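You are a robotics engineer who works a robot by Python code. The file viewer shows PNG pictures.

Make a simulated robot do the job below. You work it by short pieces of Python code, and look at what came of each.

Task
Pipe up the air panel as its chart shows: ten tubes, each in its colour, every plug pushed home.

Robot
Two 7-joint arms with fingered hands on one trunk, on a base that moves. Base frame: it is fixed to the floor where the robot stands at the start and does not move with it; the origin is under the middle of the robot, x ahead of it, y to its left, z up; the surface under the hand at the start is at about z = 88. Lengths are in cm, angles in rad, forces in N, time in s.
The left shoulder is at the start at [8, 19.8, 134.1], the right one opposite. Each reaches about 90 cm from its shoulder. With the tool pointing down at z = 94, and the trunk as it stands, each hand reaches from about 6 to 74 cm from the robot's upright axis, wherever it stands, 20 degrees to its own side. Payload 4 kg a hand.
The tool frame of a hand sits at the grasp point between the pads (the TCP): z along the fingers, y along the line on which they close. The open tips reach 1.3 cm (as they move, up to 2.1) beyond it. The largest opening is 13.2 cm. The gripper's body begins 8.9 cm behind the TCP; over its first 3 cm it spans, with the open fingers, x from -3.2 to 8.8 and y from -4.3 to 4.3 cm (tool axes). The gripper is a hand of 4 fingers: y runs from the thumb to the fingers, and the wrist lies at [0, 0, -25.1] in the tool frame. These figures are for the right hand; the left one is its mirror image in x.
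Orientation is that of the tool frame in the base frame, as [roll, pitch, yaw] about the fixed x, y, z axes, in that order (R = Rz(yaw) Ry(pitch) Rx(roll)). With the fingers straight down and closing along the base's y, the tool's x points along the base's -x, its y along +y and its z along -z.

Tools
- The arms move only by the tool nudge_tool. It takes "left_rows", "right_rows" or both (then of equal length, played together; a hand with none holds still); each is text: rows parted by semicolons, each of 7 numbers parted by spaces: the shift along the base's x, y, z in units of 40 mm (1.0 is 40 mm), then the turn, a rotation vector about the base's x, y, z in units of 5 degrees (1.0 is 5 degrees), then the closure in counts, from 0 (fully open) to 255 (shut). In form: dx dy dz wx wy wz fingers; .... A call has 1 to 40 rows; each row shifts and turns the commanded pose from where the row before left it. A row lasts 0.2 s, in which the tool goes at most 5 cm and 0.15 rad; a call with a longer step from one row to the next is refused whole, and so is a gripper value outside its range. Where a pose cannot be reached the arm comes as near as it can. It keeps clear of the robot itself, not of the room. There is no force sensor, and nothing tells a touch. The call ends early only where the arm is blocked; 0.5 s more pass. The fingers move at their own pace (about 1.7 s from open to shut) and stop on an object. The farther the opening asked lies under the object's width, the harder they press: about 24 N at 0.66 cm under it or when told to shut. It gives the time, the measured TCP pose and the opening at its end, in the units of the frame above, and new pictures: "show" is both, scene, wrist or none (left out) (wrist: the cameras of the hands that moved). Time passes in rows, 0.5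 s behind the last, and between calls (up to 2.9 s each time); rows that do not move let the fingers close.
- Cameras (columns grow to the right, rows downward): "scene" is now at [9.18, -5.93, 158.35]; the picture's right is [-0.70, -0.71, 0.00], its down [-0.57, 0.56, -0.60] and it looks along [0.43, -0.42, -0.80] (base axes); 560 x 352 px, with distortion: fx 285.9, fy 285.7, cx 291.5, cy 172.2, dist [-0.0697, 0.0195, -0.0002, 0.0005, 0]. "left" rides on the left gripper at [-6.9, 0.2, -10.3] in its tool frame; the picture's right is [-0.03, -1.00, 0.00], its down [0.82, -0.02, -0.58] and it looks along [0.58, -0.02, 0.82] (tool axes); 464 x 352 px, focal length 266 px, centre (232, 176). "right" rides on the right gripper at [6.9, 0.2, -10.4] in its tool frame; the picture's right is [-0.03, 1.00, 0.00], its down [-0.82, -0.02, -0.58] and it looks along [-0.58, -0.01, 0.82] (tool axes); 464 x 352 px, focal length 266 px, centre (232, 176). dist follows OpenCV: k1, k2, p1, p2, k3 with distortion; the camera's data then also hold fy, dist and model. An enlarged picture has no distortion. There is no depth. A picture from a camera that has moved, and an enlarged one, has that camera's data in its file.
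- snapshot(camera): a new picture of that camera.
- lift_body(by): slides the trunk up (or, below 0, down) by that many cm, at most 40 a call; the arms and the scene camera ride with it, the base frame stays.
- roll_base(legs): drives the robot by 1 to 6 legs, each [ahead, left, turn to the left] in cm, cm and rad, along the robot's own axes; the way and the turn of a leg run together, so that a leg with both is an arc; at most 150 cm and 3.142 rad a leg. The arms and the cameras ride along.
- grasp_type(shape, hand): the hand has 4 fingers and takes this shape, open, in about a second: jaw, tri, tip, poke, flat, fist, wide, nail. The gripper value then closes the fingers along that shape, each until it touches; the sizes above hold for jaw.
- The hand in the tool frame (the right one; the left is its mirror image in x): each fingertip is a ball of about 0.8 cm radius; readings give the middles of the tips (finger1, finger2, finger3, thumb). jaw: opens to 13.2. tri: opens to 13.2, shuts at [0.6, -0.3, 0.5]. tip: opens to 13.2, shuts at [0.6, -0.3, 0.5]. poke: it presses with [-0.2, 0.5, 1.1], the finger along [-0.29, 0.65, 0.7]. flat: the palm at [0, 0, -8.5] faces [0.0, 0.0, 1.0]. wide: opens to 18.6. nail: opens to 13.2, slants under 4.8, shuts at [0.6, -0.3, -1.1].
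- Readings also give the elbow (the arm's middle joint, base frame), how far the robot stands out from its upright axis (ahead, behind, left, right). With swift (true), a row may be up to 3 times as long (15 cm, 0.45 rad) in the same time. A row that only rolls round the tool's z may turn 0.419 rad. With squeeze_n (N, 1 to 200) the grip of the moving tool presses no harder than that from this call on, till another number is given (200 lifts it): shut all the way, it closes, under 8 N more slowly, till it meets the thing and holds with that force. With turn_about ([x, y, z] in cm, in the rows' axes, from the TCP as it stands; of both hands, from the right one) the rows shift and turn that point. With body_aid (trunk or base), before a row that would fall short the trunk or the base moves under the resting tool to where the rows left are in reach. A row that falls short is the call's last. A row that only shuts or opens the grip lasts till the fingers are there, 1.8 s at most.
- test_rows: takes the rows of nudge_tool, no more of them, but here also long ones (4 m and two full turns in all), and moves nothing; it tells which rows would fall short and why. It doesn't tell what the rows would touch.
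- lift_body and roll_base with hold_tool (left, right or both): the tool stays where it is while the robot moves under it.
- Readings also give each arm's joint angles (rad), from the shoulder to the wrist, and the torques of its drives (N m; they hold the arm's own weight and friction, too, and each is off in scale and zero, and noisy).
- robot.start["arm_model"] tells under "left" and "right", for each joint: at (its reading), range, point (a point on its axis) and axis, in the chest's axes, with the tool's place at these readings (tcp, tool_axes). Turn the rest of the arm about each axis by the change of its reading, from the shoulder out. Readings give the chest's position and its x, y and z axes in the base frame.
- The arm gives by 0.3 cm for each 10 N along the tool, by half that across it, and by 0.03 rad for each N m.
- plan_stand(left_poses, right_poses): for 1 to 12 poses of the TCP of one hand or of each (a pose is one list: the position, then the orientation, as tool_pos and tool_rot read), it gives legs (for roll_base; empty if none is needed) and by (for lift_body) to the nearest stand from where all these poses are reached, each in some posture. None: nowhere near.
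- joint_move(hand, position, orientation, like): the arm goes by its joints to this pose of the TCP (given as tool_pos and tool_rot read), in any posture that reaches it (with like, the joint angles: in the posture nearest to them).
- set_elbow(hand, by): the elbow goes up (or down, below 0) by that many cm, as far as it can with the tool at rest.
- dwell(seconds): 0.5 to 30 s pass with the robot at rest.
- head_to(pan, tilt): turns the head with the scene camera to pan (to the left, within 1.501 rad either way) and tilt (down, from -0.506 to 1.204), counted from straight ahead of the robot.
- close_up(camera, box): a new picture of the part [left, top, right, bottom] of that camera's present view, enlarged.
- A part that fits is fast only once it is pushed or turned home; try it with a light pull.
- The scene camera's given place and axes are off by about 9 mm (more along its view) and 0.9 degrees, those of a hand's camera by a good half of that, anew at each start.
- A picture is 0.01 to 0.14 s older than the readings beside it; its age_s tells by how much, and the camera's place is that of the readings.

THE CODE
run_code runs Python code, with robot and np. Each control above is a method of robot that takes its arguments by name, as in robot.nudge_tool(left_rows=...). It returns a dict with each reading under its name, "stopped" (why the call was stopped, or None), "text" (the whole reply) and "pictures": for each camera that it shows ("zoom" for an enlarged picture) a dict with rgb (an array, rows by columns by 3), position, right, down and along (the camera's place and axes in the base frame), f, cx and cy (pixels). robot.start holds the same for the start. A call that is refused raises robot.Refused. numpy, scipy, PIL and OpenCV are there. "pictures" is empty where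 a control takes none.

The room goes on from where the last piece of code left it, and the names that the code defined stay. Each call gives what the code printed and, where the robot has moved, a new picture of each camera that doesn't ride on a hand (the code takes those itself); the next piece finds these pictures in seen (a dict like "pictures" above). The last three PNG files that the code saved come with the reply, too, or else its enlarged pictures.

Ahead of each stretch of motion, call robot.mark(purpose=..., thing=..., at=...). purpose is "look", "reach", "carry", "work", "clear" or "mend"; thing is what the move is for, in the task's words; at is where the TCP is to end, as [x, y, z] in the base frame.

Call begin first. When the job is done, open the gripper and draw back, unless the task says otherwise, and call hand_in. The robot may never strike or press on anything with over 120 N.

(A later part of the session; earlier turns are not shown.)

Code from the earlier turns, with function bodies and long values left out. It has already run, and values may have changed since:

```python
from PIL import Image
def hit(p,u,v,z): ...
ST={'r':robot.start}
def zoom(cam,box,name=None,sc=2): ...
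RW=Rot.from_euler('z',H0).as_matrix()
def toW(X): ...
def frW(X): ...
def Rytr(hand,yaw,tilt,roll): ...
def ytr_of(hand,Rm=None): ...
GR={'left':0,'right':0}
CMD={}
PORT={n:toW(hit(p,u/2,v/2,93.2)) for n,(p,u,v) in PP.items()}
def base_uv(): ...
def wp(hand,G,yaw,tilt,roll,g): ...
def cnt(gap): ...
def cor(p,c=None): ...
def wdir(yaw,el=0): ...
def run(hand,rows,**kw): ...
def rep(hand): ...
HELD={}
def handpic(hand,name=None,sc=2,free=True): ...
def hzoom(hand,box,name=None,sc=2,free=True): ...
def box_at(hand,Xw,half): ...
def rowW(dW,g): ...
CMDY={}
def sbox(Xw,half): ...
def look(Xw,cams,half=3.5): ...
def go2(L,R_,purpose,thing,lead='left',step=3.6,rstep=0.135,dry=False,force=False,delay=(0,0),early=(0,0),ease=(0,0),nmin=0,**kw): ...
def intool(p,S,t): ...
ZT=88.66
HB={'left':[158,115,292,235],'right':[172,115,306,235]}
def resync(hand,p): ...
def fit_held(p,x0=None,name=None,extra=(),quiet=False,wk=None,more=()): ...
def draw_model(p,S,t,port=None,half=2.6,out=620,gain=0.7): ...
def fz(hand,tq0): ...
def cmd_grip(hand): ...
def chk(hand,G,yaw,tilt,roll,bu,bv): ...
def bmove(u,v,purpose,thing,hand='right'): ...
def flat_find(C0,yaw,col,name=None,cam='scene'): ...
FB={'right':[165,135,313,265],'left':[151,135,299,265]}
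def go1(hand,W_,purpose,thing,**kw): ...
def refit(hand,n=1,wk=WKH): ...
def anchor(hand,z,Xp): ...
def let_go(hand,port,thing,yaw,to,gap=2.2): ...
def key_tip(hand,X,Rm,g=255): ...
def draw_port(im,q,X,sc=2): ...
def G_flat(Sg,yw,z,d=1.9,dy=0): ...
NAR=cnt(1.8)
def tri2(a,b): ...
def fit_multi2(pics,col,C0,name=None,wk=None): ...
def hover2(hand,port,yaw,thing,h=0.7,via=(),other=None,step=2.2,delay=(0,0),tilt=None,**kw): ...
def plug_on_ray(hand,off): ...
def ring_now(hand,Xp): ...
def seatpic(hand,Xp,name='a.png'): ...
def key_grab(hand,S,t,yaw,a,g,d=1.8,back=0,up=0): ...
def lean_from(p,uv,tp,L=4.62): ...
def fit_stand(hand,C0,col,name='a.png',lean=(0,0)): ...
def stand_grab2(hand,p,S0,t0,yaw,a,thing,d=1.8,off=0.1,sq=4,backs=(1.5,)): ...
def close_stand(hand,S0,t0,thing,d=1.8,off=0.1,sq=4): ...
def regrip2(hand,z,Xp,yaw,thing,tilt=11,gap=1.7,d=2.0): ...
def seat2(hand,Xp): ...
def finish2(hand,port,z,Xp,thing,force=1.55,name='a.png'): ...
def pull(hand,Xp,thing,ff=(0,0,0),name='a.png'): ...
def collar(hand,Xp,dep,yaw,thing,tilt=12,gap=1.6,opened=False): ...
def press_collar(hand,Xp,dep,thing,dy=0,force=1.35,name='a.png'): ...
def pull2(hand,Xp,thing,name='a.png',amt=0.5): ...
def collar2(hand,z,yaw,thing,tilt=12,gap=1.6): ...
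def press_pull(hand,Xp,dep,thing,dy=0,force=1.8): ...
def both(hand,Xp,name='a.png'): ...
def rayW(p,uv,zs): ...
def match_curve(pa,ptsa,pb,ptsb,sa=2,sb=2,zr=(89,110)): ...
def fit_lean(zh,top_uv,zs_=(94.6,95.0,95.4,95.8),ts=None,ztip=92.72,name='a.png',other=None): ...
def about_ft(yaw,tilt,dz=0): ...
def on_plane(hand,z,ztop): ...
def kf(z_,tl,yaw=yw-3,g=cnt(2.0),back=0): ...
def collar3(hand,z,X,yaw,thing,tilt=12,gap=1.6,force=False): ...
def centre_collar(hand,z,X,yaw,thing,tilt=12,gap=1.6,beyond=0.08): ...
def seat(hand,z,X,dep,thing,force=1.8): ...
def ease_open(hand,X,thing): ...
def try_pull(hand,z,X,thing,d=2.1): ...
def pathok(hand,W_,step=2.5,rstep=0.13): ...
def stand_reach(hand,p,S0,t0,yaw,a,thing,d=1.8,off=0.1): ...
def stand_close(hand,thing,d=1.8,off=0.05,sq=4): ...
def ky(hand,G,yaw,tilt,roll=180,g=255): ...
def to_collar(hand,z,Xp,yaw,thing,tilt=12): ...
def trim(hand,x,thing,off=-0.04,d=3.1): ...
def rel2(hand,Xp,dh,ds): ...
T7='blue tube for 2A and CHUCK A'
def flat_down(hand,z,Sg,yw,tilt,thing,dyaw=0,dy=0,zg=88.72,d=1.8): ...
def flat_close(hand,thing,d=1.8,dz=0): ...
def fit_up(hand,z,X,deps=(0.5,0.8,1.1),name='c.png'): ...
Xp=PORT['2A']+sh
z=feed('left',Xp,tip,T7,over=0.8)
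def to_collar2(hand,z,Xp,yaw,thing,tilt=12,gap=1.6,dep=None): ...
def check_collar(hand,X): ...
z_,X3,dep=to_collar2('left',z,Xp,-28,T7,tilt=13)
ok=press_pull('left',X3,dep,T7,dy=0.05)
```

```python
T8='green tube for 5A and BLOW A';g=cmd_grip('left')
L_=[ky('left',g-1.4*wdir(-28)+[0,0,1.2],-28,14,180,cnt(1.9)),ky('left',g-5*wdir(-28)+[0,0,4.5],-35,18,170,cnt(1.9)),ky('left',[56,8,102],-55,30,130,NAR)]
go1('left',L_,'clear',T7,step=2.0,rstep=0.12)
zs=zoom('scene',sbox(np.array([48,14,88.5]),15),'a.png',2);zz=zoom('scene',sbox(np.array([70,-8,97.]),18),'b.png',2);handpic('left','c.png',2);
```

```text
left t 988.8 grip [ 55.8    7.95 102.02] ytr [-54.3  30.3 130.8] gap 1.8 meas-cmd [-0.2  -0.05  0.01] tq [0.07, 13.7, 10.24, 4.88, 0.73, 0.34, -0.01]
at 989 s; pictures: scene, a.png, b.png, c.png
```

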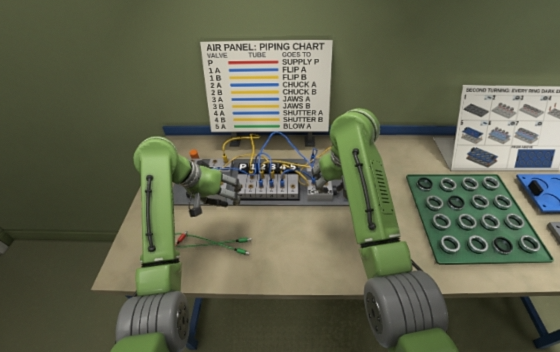

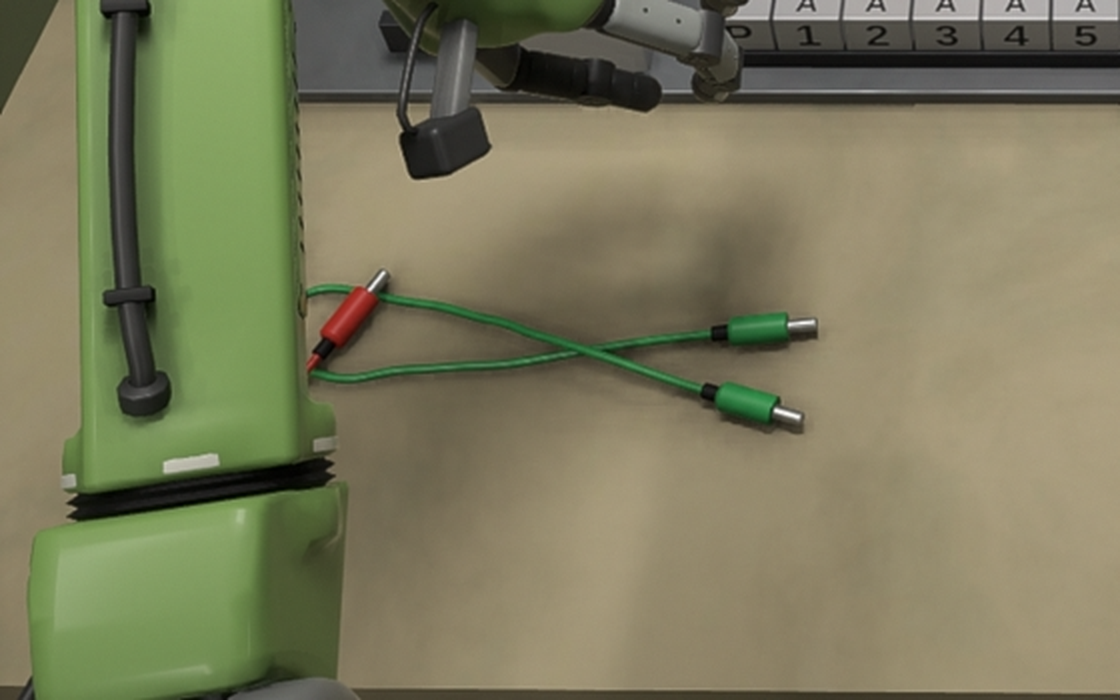

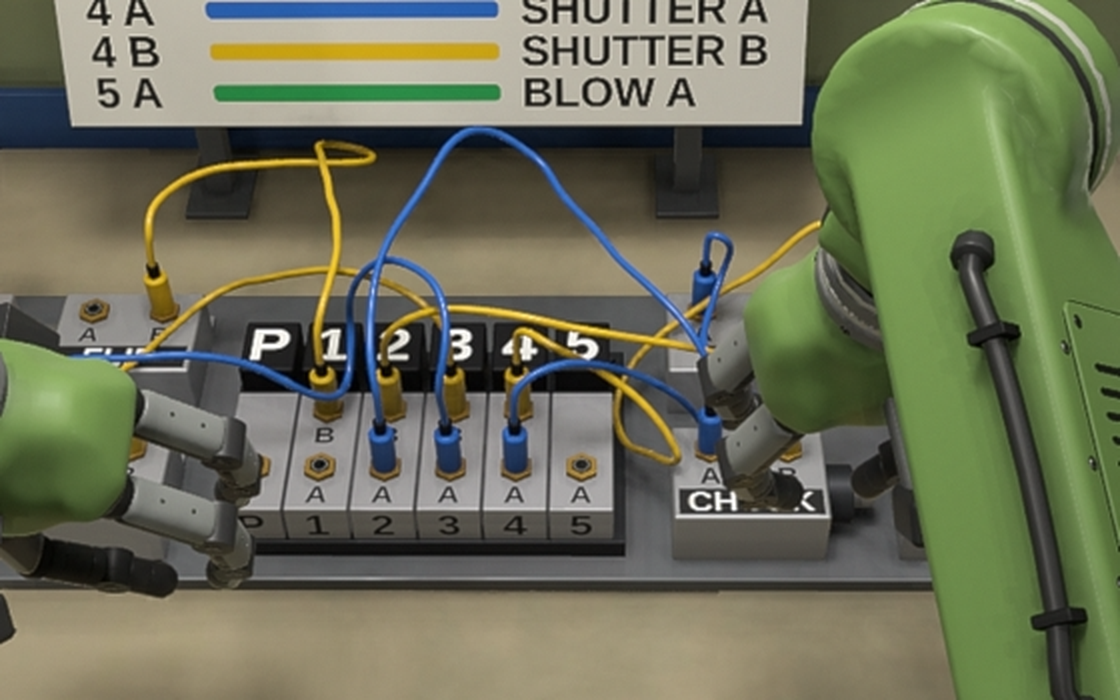

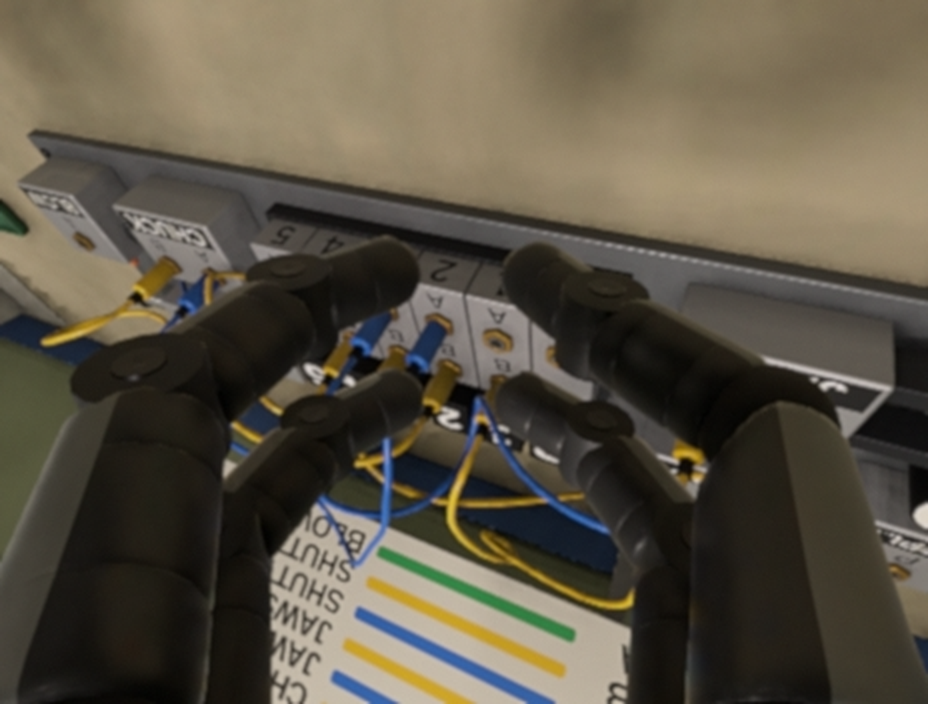

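```python
a1=toW(hit(cor(zs),747/2,404/2,ZT));a2=toW(hit(cor(zs),757/2,329/2,ZT))
Sg,yw=flat_find(a1,-112,'g');Sg2,yw2=flat_find(a2,-85,'g');print(Sg,yw,Sg2,yw2)
CMDY['left']=list(ytr_of('left',CMD['left'][1]))
L_=[wp('left',np.array([51,8,98.5]),-82,45,65,NAR),wp('left',G_flat(Sg,yw,94),yw+5,62,12,NAR),wp('left',G_flat(Sg,yw,91.0),yw,65,0,NAR)]
print(pathok('left',L_),chk('left',G_flat(Sg,yw,88.8,dy=-3),yw-8,70,0,*base_uv()[:2]))
```

```text
plug [44.83  5.85 88.66] yaw -107.7 res 0.010
plug [48.23  5.59 88.66] yaw -84.6 res 0.023
[44.44  4.62 88.66] -107.68150817591435 [48.36  4.3  88.66] -84.5932781619007
(False, 17, 'Dmax 62 outmin 17.1 bend 110') (True, array([ 65.,  28.,  34.,  29., 117., 111.]))
at 989 s; pictures: 2266_zoom.png, 2268_zoom.png
```

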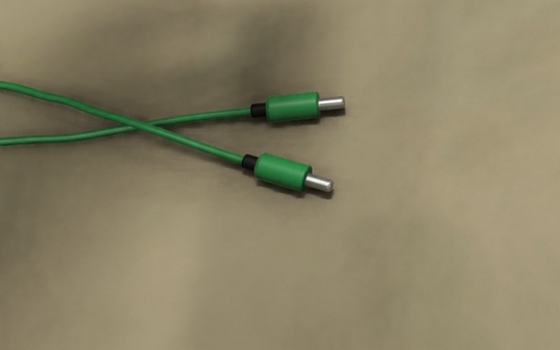

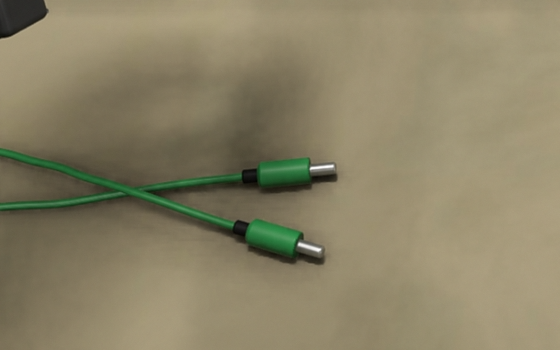

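```python
print(chk('left',G_flat(Sg,yw,88.8,dy=-3),yw-8,70,0,-3,-3),chk('left',[65.5,-9,96],27,15,180,-3,-3),chk('left',[65.5,-9,96],27,15,180,-3,-14),chk('right',[66.6,-28.5,96],0,15,180,-3,-3))
bmove(-3,-3,'reach',T8,hand='left');print(pathok('left',L_))
r=go1('left',L_,'reach',T8,step=2.5,rstep=0.135)
z=hzoom('left',box_at('left',Sg-wdir(yw),3.8));fit_held(z,intool(z,Sg,wdir(yw)),'a.png');S,t=on_plane('left',z,ZT-0.28);print(S,t,np.degrees(np.arctan2(t[1],t[0])))
```

```text
(False, array([ 61.,  22.,  29.,  25., 114., 112.])) (False, array([ 63.,  30.,  34.,   5., 123.,  76.])) (False, array([ 58.,  26.,  32.,  11., 121.,  78.])) (False, array([ 56.,  23.,  31.,  22., 118.,  80.]))
base [ -2.68  -2.52 135.79] [0.32, -24.88, -0.425]
(False, 17, 'Dmax 58 outmin 12.8 bend 110')
left t 994.1 grip [44.74  6.   90.98] ytr [-108.2   65.    -0.1] gap 1.8 meas-cmd [-0.28 -0.42 -0.02] tq [0.0, 13.21, 10.52, 4.03, 0.97, 0.4, 0.09]
in tool: d 1.46 off 2.40 y 0.12 a 25.0 b 0.5
left held: d 1.50 off 2.63 y 0.08 a 24.5 b 0.8 q 0.63
in tool: d 1.38 off 2.37 y 0.08 a 24.5 b 0.8
[44.44  4.73 88.67] [-0.3  -0.95 -0.01] -107.41923280801645
at 994 s; pictures: scene, a.png
```

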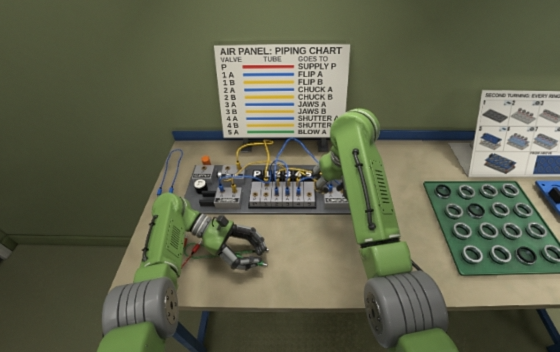

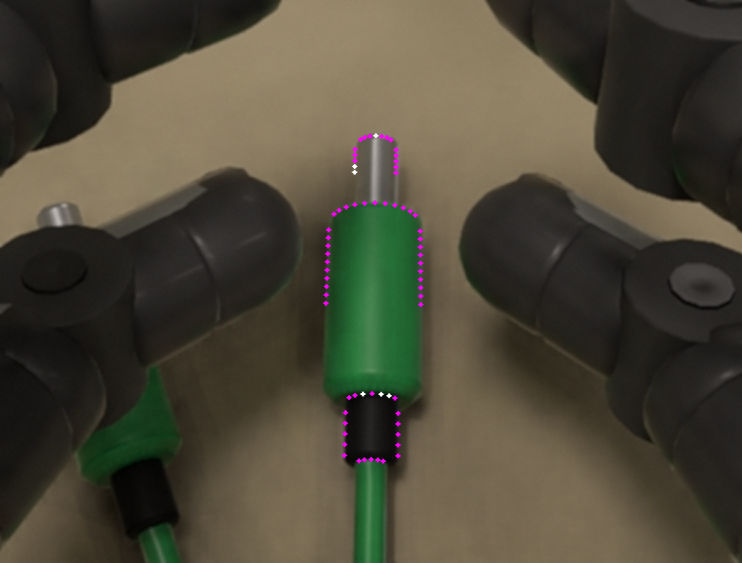

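```python
Sg=np.r_[S[:2],ZT];yw=-107.4;resync('left',z)
W_=[wp('left',G_flat(Sg,yw,90.1,d=1.5,dy=-0.25),yw,64,0,NAR),wp('left',G_flat(Sg,yw,89.45,d=1.5,dy=-1.0),yw-1,64,0,cnt(2.1)),wp('left',G_flat(Sg,yw,89.1,d=1.95,dy=-3.4),yw-7,67,0,cnt(2.1))]
go1('left',W_,'reach',T8,step=0.8)
handpic('left','b.png',2);z=hzoom('left',FB['left']);fit_held(z,[1.7,0.5,0.4,24/30,0],'a.png');S,t=on_plane('left',z,ZT-0.28);print(S,t,np.degrees(np.arctan2(t[1],t[0])));print(ST['r']['left_fingertips'])
```

```text
left t 996.0 grip [41.83  7.66 89.17] ytr [-114.4   67.2    0. ] gap 2.11 meas-cmd [0.05 0.06 0.07] tq [-0.22, 13.41, 9.47, 3.7, 0.98, 0.39, 0.03]
left held: d 1.50 off 0.42 y 0.12 a 20.4 b -7.3 q 0.47
in tool: d 1.46 off 0.36 y 0.12 a 20.4 b -7.3
[41.16  6.38 88.71] [-0.53 -0.85 -0.04] -121.75188180709007
[[-1.85, 1.88, 0.49], [1.82, 1.82, 0.56], [1.77, -1.9, 0.48], [-1.78, -1.91, 0.58]]
at 996 s; pictures: scene, b.png, a.png
```

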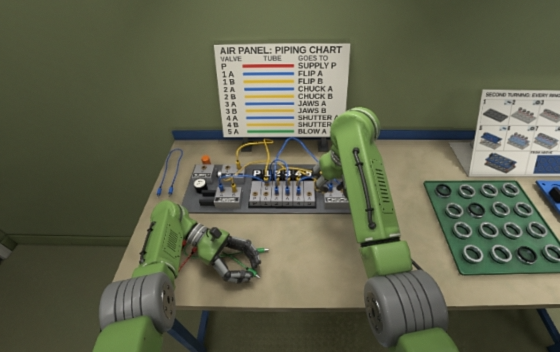

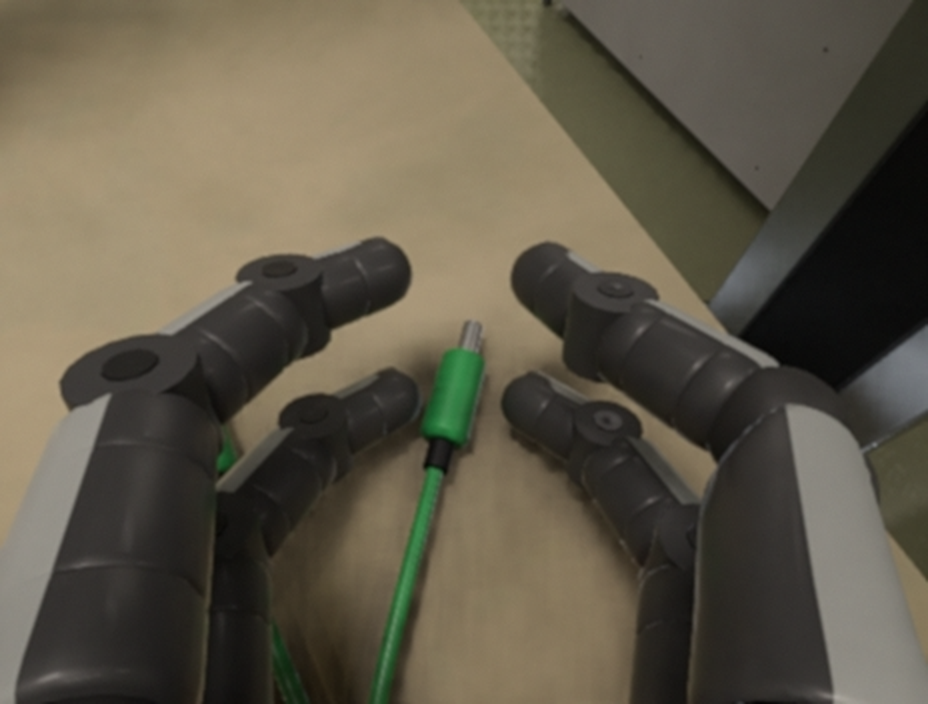

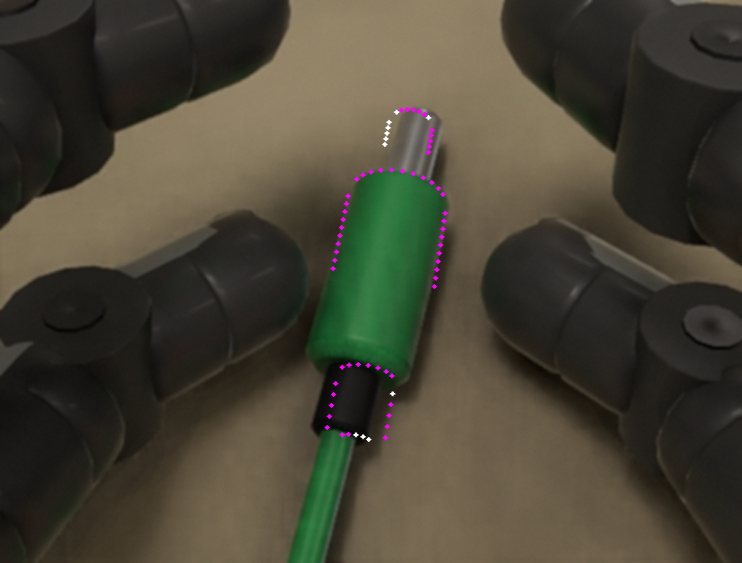

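```python
fit_held(z,[1.55,0.6,0.2,23/30,-13/30]);S,t=on_plane('left',z,ZT-0.28);yw=np.degrees(np.arctan2(t[1],t[0]));Sg=np.r_[S[:2],ZT];print(Sg,yw,chk('left',G_flat(Sg,yw,88.8),-121,68,0,*base_uv()[:2]))
resync('left',z);tq=np.array(ST['r']['left_joint torques'])
r=go1('left',[wp('left',G_flat(Sg,yw,88.72,d=1.8,dy=-0.1),-121,68,0,GR['left'])],'reach',T8,step=0.8)
z=hzoom('left',FB['left']);fit_held(z,intool(z,Sg,wdir(yw)),'a.png');print('F',fz('left',tq).round(1));on_plane('left',z,ZT-0.28);
```

```text
left held: d 1.64 off 0.67 y 0.20 a 23.1 b -11.9 q 0.63
in tool: d 1.53 off 0.49 y 0.18 a 23.1 b -11.9
[41.08  6.35 88.66] -126.33537897387006 (False, array([ 62.,  23.,  30.,  25., 114., 114.]))
left t 996.7 grip [42.19  7.76 88.9 ] ytr [-121.7   68.4   -0.1] gap 2.14 meas-cmd [ 0.14 -0.09  0.18] tq [0.35, 14.59, 9.39, 3.38, 0.41, 0.06, 0.13]
in tool: d 1.80 off 0.14 y 0.05 a 21.7 b -4.8
left held: d 2.25 off 0.82 y 0.07 a 23.7 b -4.7 q 0.67
F [-0.6 -2.3  1.5]
in tool: d 1.89 off 0.25 y 0.05 a 23.7 b -4.7
at 997 s; pictures: scene, a.png
```

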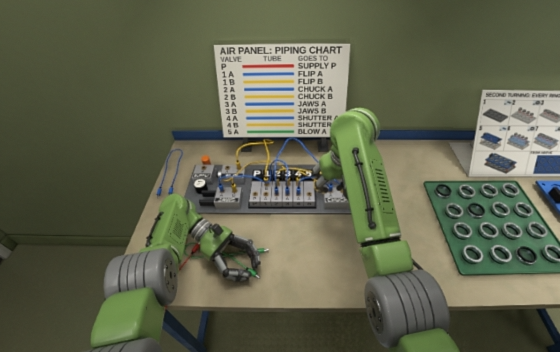

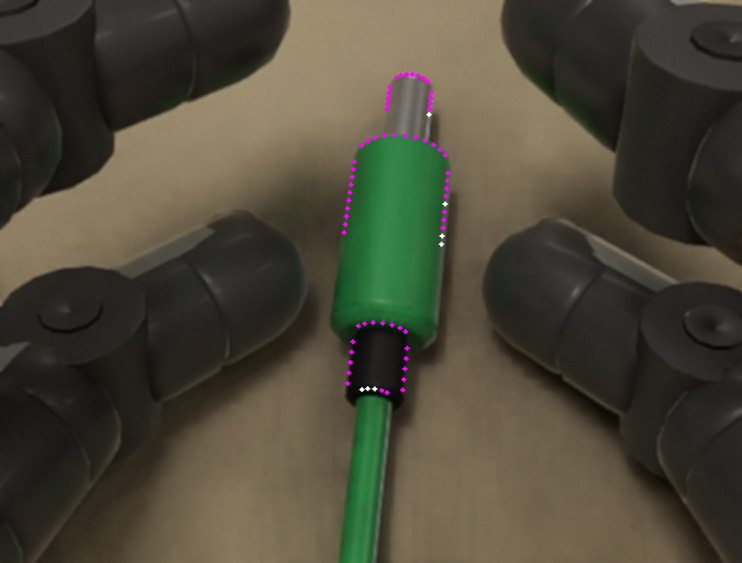

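```python
print(flat_close('left',T8,dz=-0.15));rep('left')
```

```text
left held: d 1.76 off 0.18 y -0.29 a 20.4 b -3.2 q 0.54
[[1.77, 0.9, 0.54], [1.85, -1.45, 0.55]]
in tool: d 1.69 off 0.08 y -0.29 a 20.4 b -3.2
True
left t 998.5 grip [41.96  7.88 88.86] ytr [-121.5   68.    -0.2] gap 0.23 meas-cmd [-0.09  0.12  0.29] tq [0.02, 14.07, 8.17, 3.42, -0.19, 0.04, -0.17]
at 999 s; pictures: scene, a.png
```

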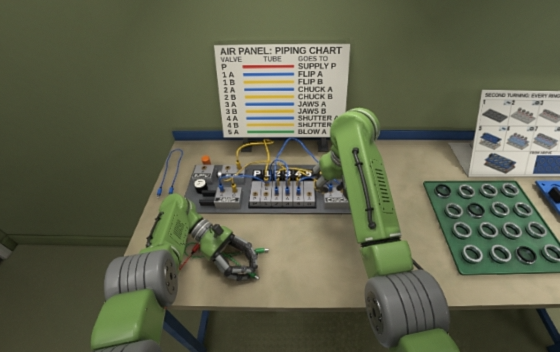

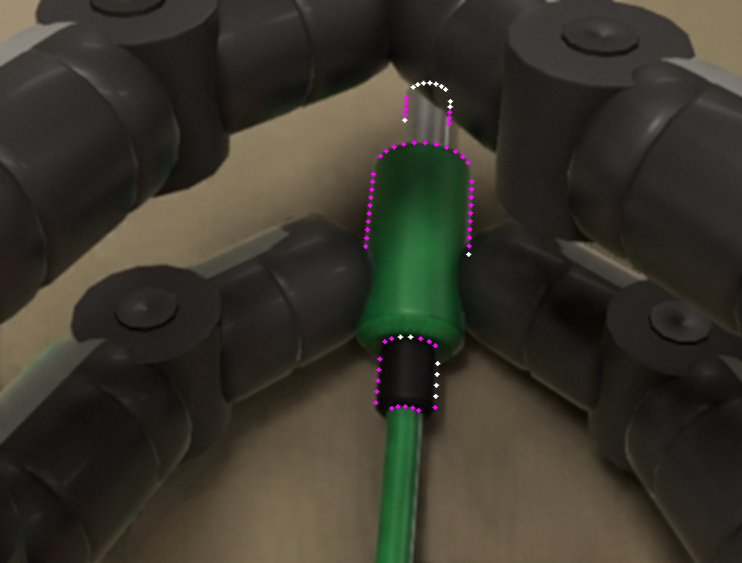

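```python
g=cmd_grip('left')
L_=[wp('left',g+[0,-1,1.8],-118,68,0,255),wp('left',np.array([45,-2,92.5]),-102,70,0,255),wp('left',np.array([49,-8,95.]),-88,74,0,255)]
R_=[ky('right',[57,-24,104],30,18,180,cnt(2.1))]
print(pathok('left',L_));r=go2(L_,R_,'carry',T8,lead='left',step=1.6)
zs=zoom('scene',sbox(np.array([48,14,88.5]),18),'a.png',2)
```

```text
(False, 10, 'Dmax 61 outmin 13.3 bend 113')
left t 1002.8 grip [48.89 -7.88 95.08] ytr [-88.3  74.   -0. ] gap 0.15 meas-cmd [-0.11  0.11  0.08] tq [-0.06, 12.33, 10.97, 4.94, 1.29, 0.44, 0.02]
right t 1002.8 grip [ 56.83 -24.4  104.27] ytr [ 30.2  18.3 179.6] gap 1.98 meas-cmd [-0.18 -0.4   0.26] tq [-0.18, 13.79, 12.94, 5.7, 0.07, 0.32, -0.11]
at 1003 s; pictures: scene, a.png
```

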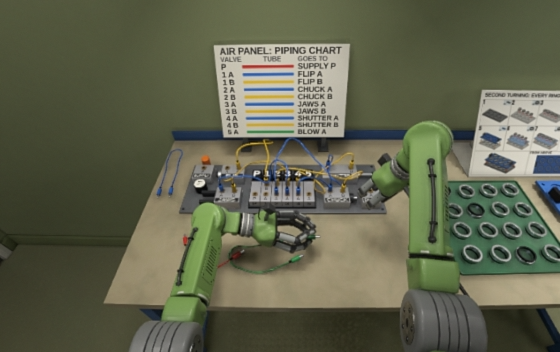

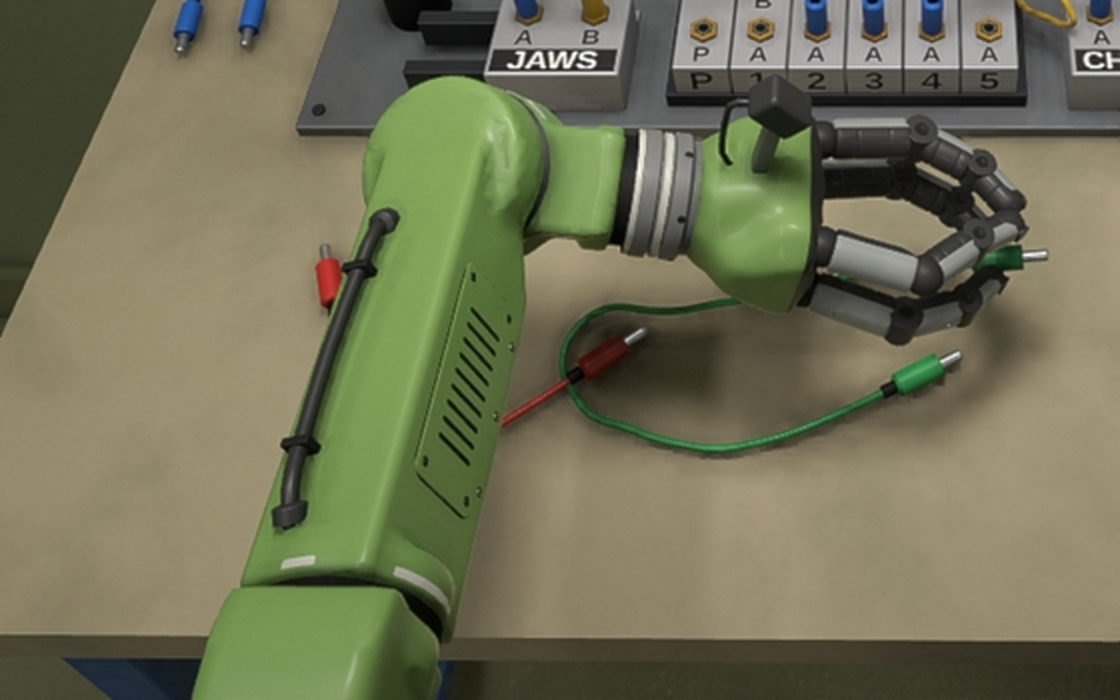

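```python
L_=[wp('left',np.array([51,-6,108.]),-82,95,2,255),wp('left',np.array([54,-3,126.]),-75,124,5,255)]
print(pathok('left',L_));r=go2(L_,None,'carry',T8,lead='left',step=2.0)
zs=zoom('scene',sbox(np.array([48,8,92.]),18),'a.png',2)
```

```text
(False, 15, 'Dmax 53 outmin 11.9 bend 86')
left t 1007.0 grip [ 54.    -2.9  126.09] ytr [-75.4 123.9   5.3] gap 0.15 meas-cmd [-0.    0.1   0.09] tq [-0.08, 11.01, 10.98, 5.93, 1.18, 0.43, -0.02]
at 1008 s; pictures: scene, a.png
```

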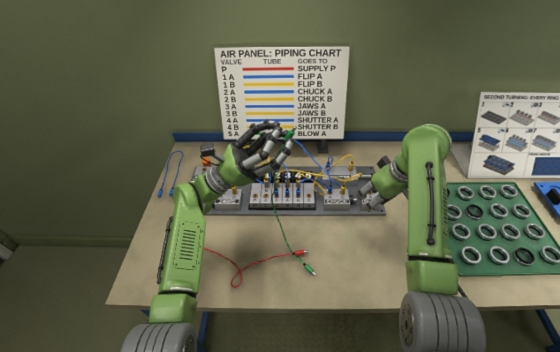

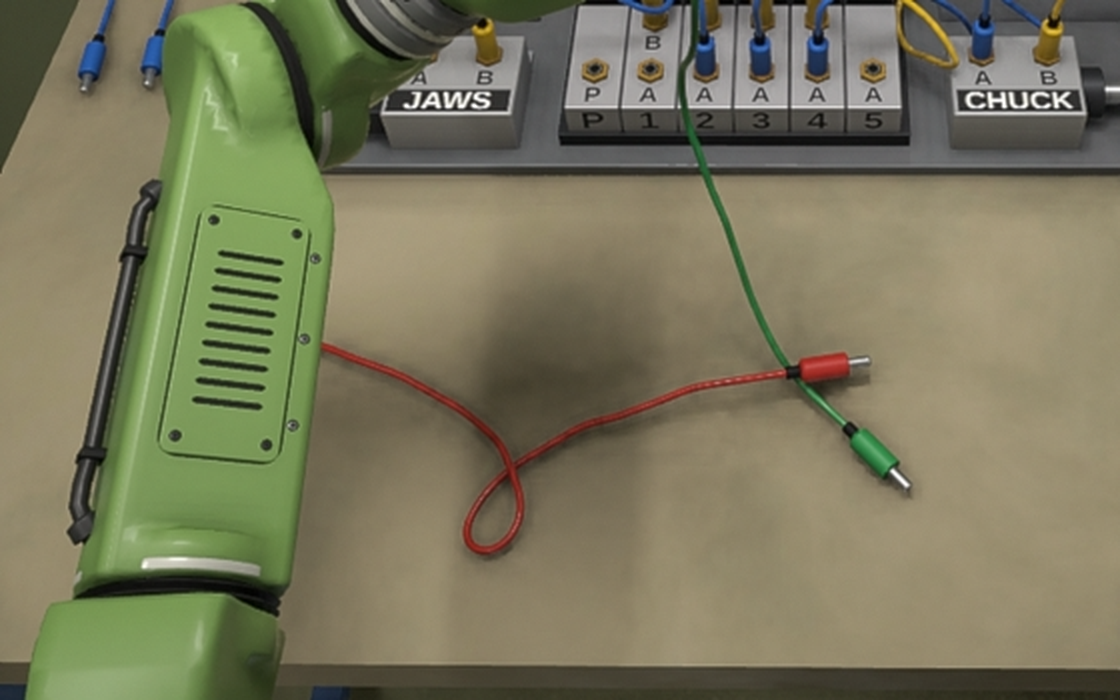

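```python
L_=[wp('left',np.array([54.5,-4,135.]),-75,134,5,255)]
r=go2(L_,None,'carry',T8,lead='left',step=1.2)
zs=zoom('scene',sbox(np.array([48,-3,92.]),12),'a.png',2)
```

```text
left t 1010.6 grip [ 54.55  -3.85 134.97] ytr [-74.9 133.6   5. ] gap 0.15 meas-cmd [ 0.04  0.15 -0.02] tq [0.0, 12.04, 11.73, 5.56, 0.9, 0.38, 0.04]
at 1012 s; pictures: scene, a.png
```

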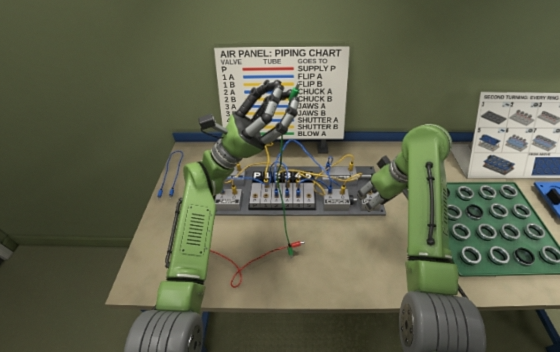

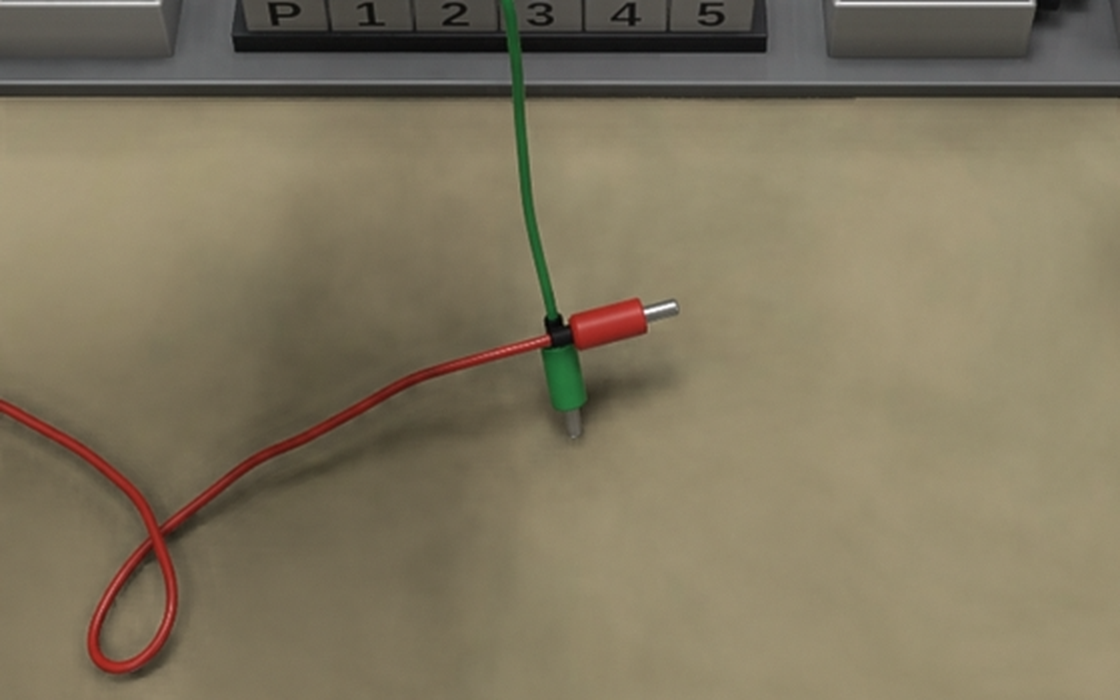

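```python
L_=[wp('left',np.array([45,-5,135.6]),-80,134,5,255)]
print(pathok('left',L_));r=go2(L_,None,'mend',T8,lead='left',step=1.5)
zs=zoom('scene',sbox(np.array([48,-3,92.]),12),'a.png',2)
```

```text
(False, 6, 'Dmax 47 outmin 8.1 bend 67')
left t 1013.8 grip [ 45.01  -4.97 135.72] ytr [-79.8 133.6   5.2] gap 0.15 meas-cmd [0.   0.02 0.13] tq [0.18, 7.75, 10.56, 5.95, 1.1, 0.29, 0.01]
at 1014 s; pictures: scene, a.png
```

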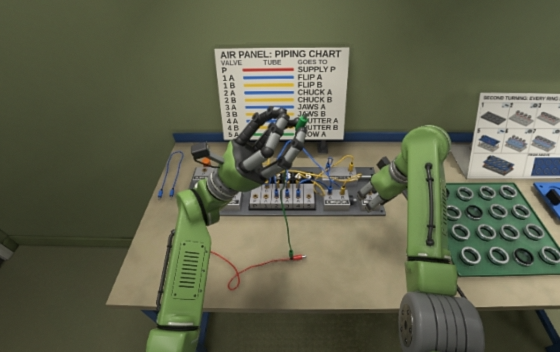

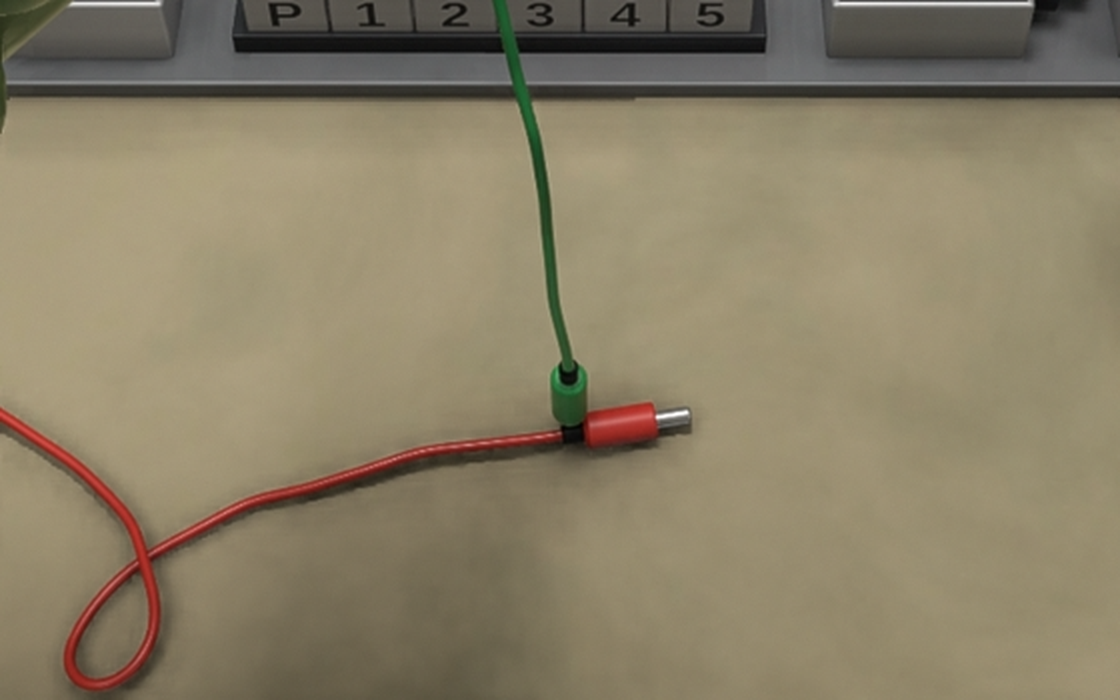

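```python
L_=[wp('left',np.array([53,-9,135.7]),-76,134,5,255),wp('left',np.array([57,-13,135.4]),-73,134,5,255),wp('left',np.array([55.5,-13,134.8]),-73,133,5,255)]
R_=[ky('right',[52,-24,98],45,17,180,cnt(2.1))]
print(pathok('left',L_));r=go2(L_,R_,'carry',T8,lead='left',step=1.2)
zs=zoom('scene',sbox(np.array([51,-9,92.]),12),'a.png',2)
```

```text
(False, 9, 'Dmax 50 outmin 9.0 bend 66')
left t 1017.7 grip [ 55.48 -12.88 134.86] ytr [-73.3 133.    5.5] gap 0.15 meas-cmd [-0.02  0.12  0.06] tq [-0.04, 12.85, 11.82, 5.86, 0.83, 0.27, 0.07]
right t 1017.7 grip [ 51.91 -24.21  98.12] ytr [ 45.3  17.4 179.5] gap 1.98 meas-cmd [-0.09 -0.21  0.11] tq [-0.17, 12.1, 12.27, 5.95, 0.17, 0.42, -0.04]
at 1018 s; pictures: scene, a.png
```

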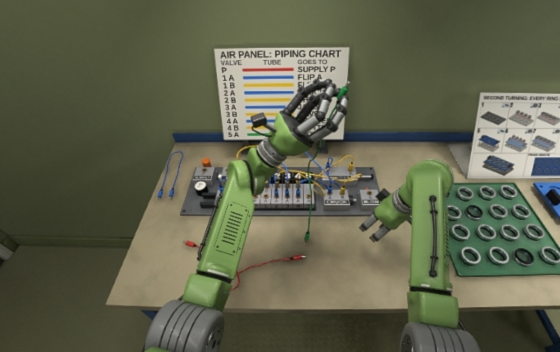

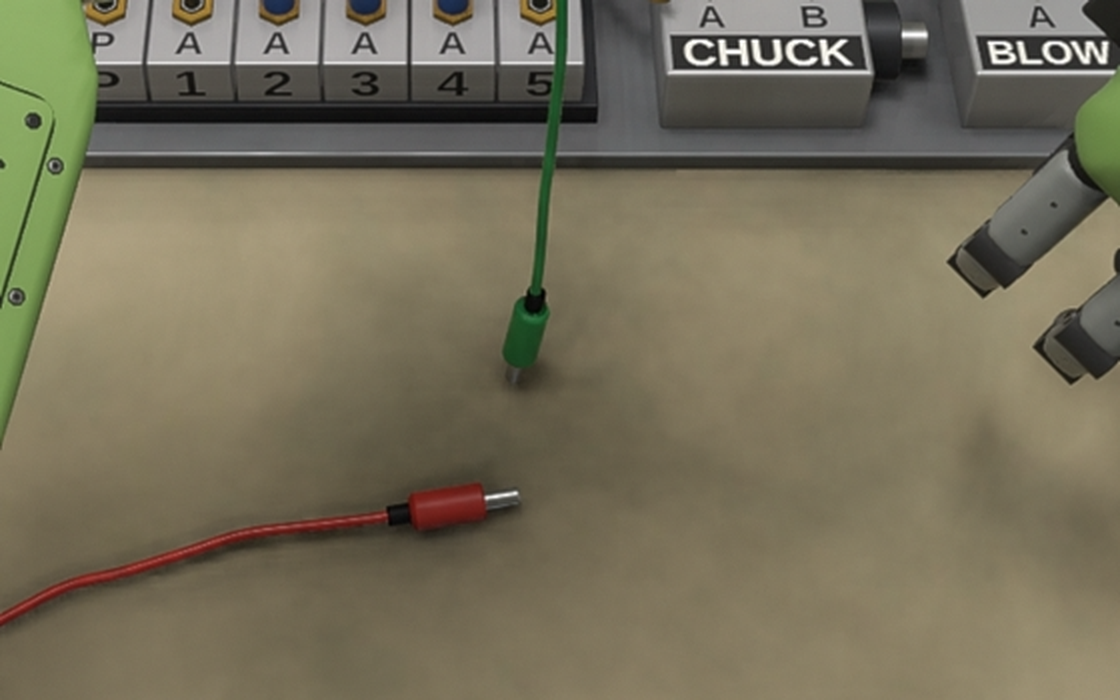

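```python
C0=toW(hit(cor(zs),526/2,335/2,90.5));print(C0)
G=np.r_[C0[:2],92.2]-4.2*wdir(50)
r=go1('right',[ky('right',G,50,15,180,cnt(2.1))],'reach',T8,step=2.2)
z,S0,t0=fit_stand('right',C0,'g',lean=(-0.2,0.15));zz=look(S0+[0,0,1],['scene'],2.5)[0];Image.fromarray(draw_model(zz,S0,t0,None,half=3,out=500)).save('b.png')
```

```text
[52.31 -8.   90.5 ]
right t 1020.0 grip [ 49.55 -11.58  92.38] ytr [ 50.   15.2 179.9] gap 1.98 meas-cmd [-0.06 -0.36  0.17] tq [-0.15, 10.62, 12.41, 6.29, 0.13, 0.31, -0.01]
shoulder [52.23 -7.67 89.33] axis [-0.17  0.16 -0.97] lean 13 q 0.82
at 1020 s; pictures: scene, a.png, b.png
```

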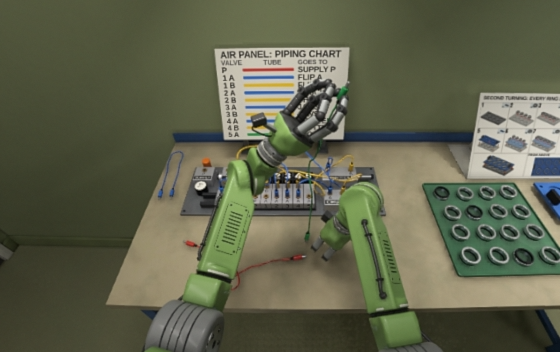

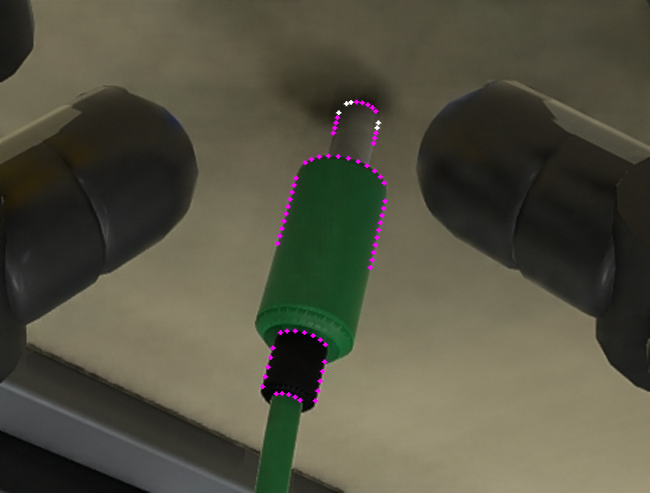

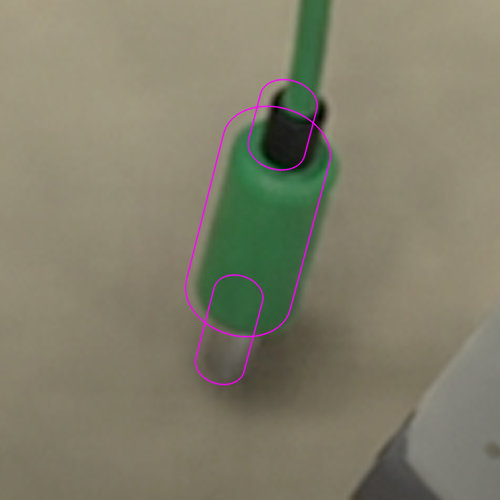

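```python
z=stand_reach('right',z,S0,t0,50,16,T8);x=HELD['right']['x']
if z is not None and HELD['right']['q']>0.6 and abs(x[1])<0.6 and abs(x[2])<0.5: print(stand_close('right',T8,off=0.05))
z=refit('left');print(ST['r']['left_fingertips'][1:3])
```

```text
right t 1021.8 grip [52.45 -8.   91.1 ] ytr [ 88.4  21.1 139.9] gap 1.98 meas-cmd [-0.02  0.02  0.02] tq [-0.45, 13.35, 12.93, 6.37, 0.31, 0.33, -0.07]
in tool: d 1.78 off 0.11 y -0.07 a 15.9 b -0.0
right held: d 1.79 off 0.20 y -0.11 a 16.0 b 0.1 q 0.92
in tool: d 1.75 off 0.16 y -0.11 a 16.0 b 0.1
right held: d 1.86 off 0.14 y 0.02 a 17.8 b 0.4 q 0.89
[[-1.72, 1.11, 0.61], [-1.83, -1.27, 0.62]]
in tool: d 1.87 off 0.16 y 0.02 a 17.8 b 0.4
True
left held: d 1.88 off 0.48 y -0.25 a 29.6 b -0.8 q 0.73
[[1.77, 0.9, 0.54], [1.85, -1.45, 0.55]]
at 1023 s; pictures: scene, a.png
```

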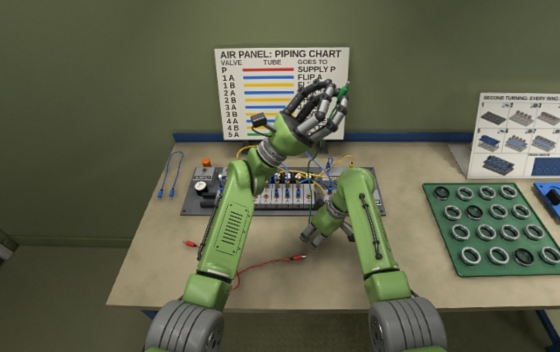

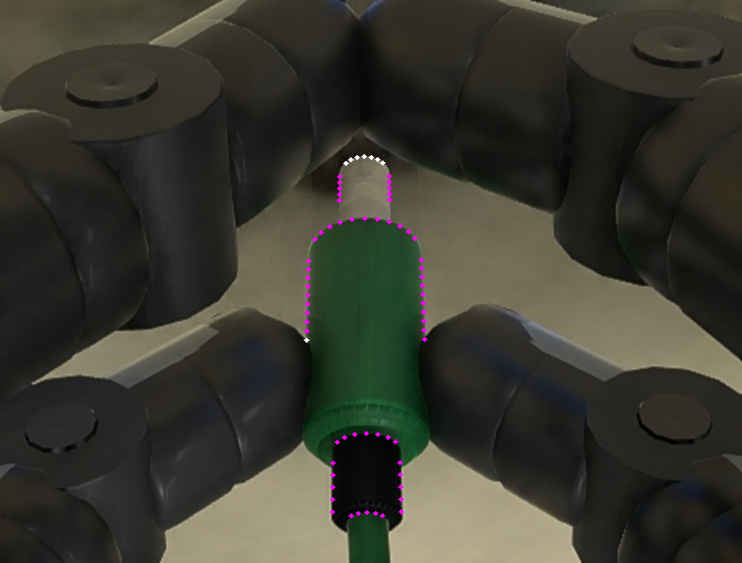

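```python
g=cmd_grip('right')
R_=[(g+[0,-2.5,3.0],CMD['right'][1],255),ky('right',[57,-20,101],30,15),ky('right',[64,-30,105],10,17)]
L_=[wp('left',np.array([54,-6,124.]),-68,105,35,255),wp('left',np.array([54,-5,113.]),-45,65,115,255),wp('left',np.array([56,-9,103.]),0,25,180,255)]
print(pathok('right',R_),pathok('left',L_))
r=go2(L_,R_,'carry',T8,lead='left',step=3.0,early=(0,12),delay=(1,0))
if r:
    bmove(-2.7,-11,'carry',T8,hand='right') if False else None
    zs=zoom('scene',sbox(np.array([62,-18,102.]),22),'a.png',2);handpic('right','b.png',2);handpic('left','c.png',2);
```

```text
(False, 14, 'Dmax 52 outmin 16.3 bend 102') (False, 29, 'Dmax 49 outmin 5.5 bend 92')
left t 1030.1 grip [ 56.07  -9.   103.01] ytr [  0.8  25.3 180.9] gap 0.15 meas-cmd [ 0.08  0.   -0.  ] tq [0.09, 12.98, 12.15, 5.97, -0.03, 0.16, -0.03]
right t 1030.1 grip [ 64.02 -30.06 105.12] ytr [ 10.2  17.2 179.9] gap 0.11 meas-cmd [ 0.02 -0.06  0.12] tq [0.25, 16.74, 13.31, 6.35, 0.13, 0.24, 0.0]
at 1030 s; pictures: scene, a.png, b.png, c.png
```

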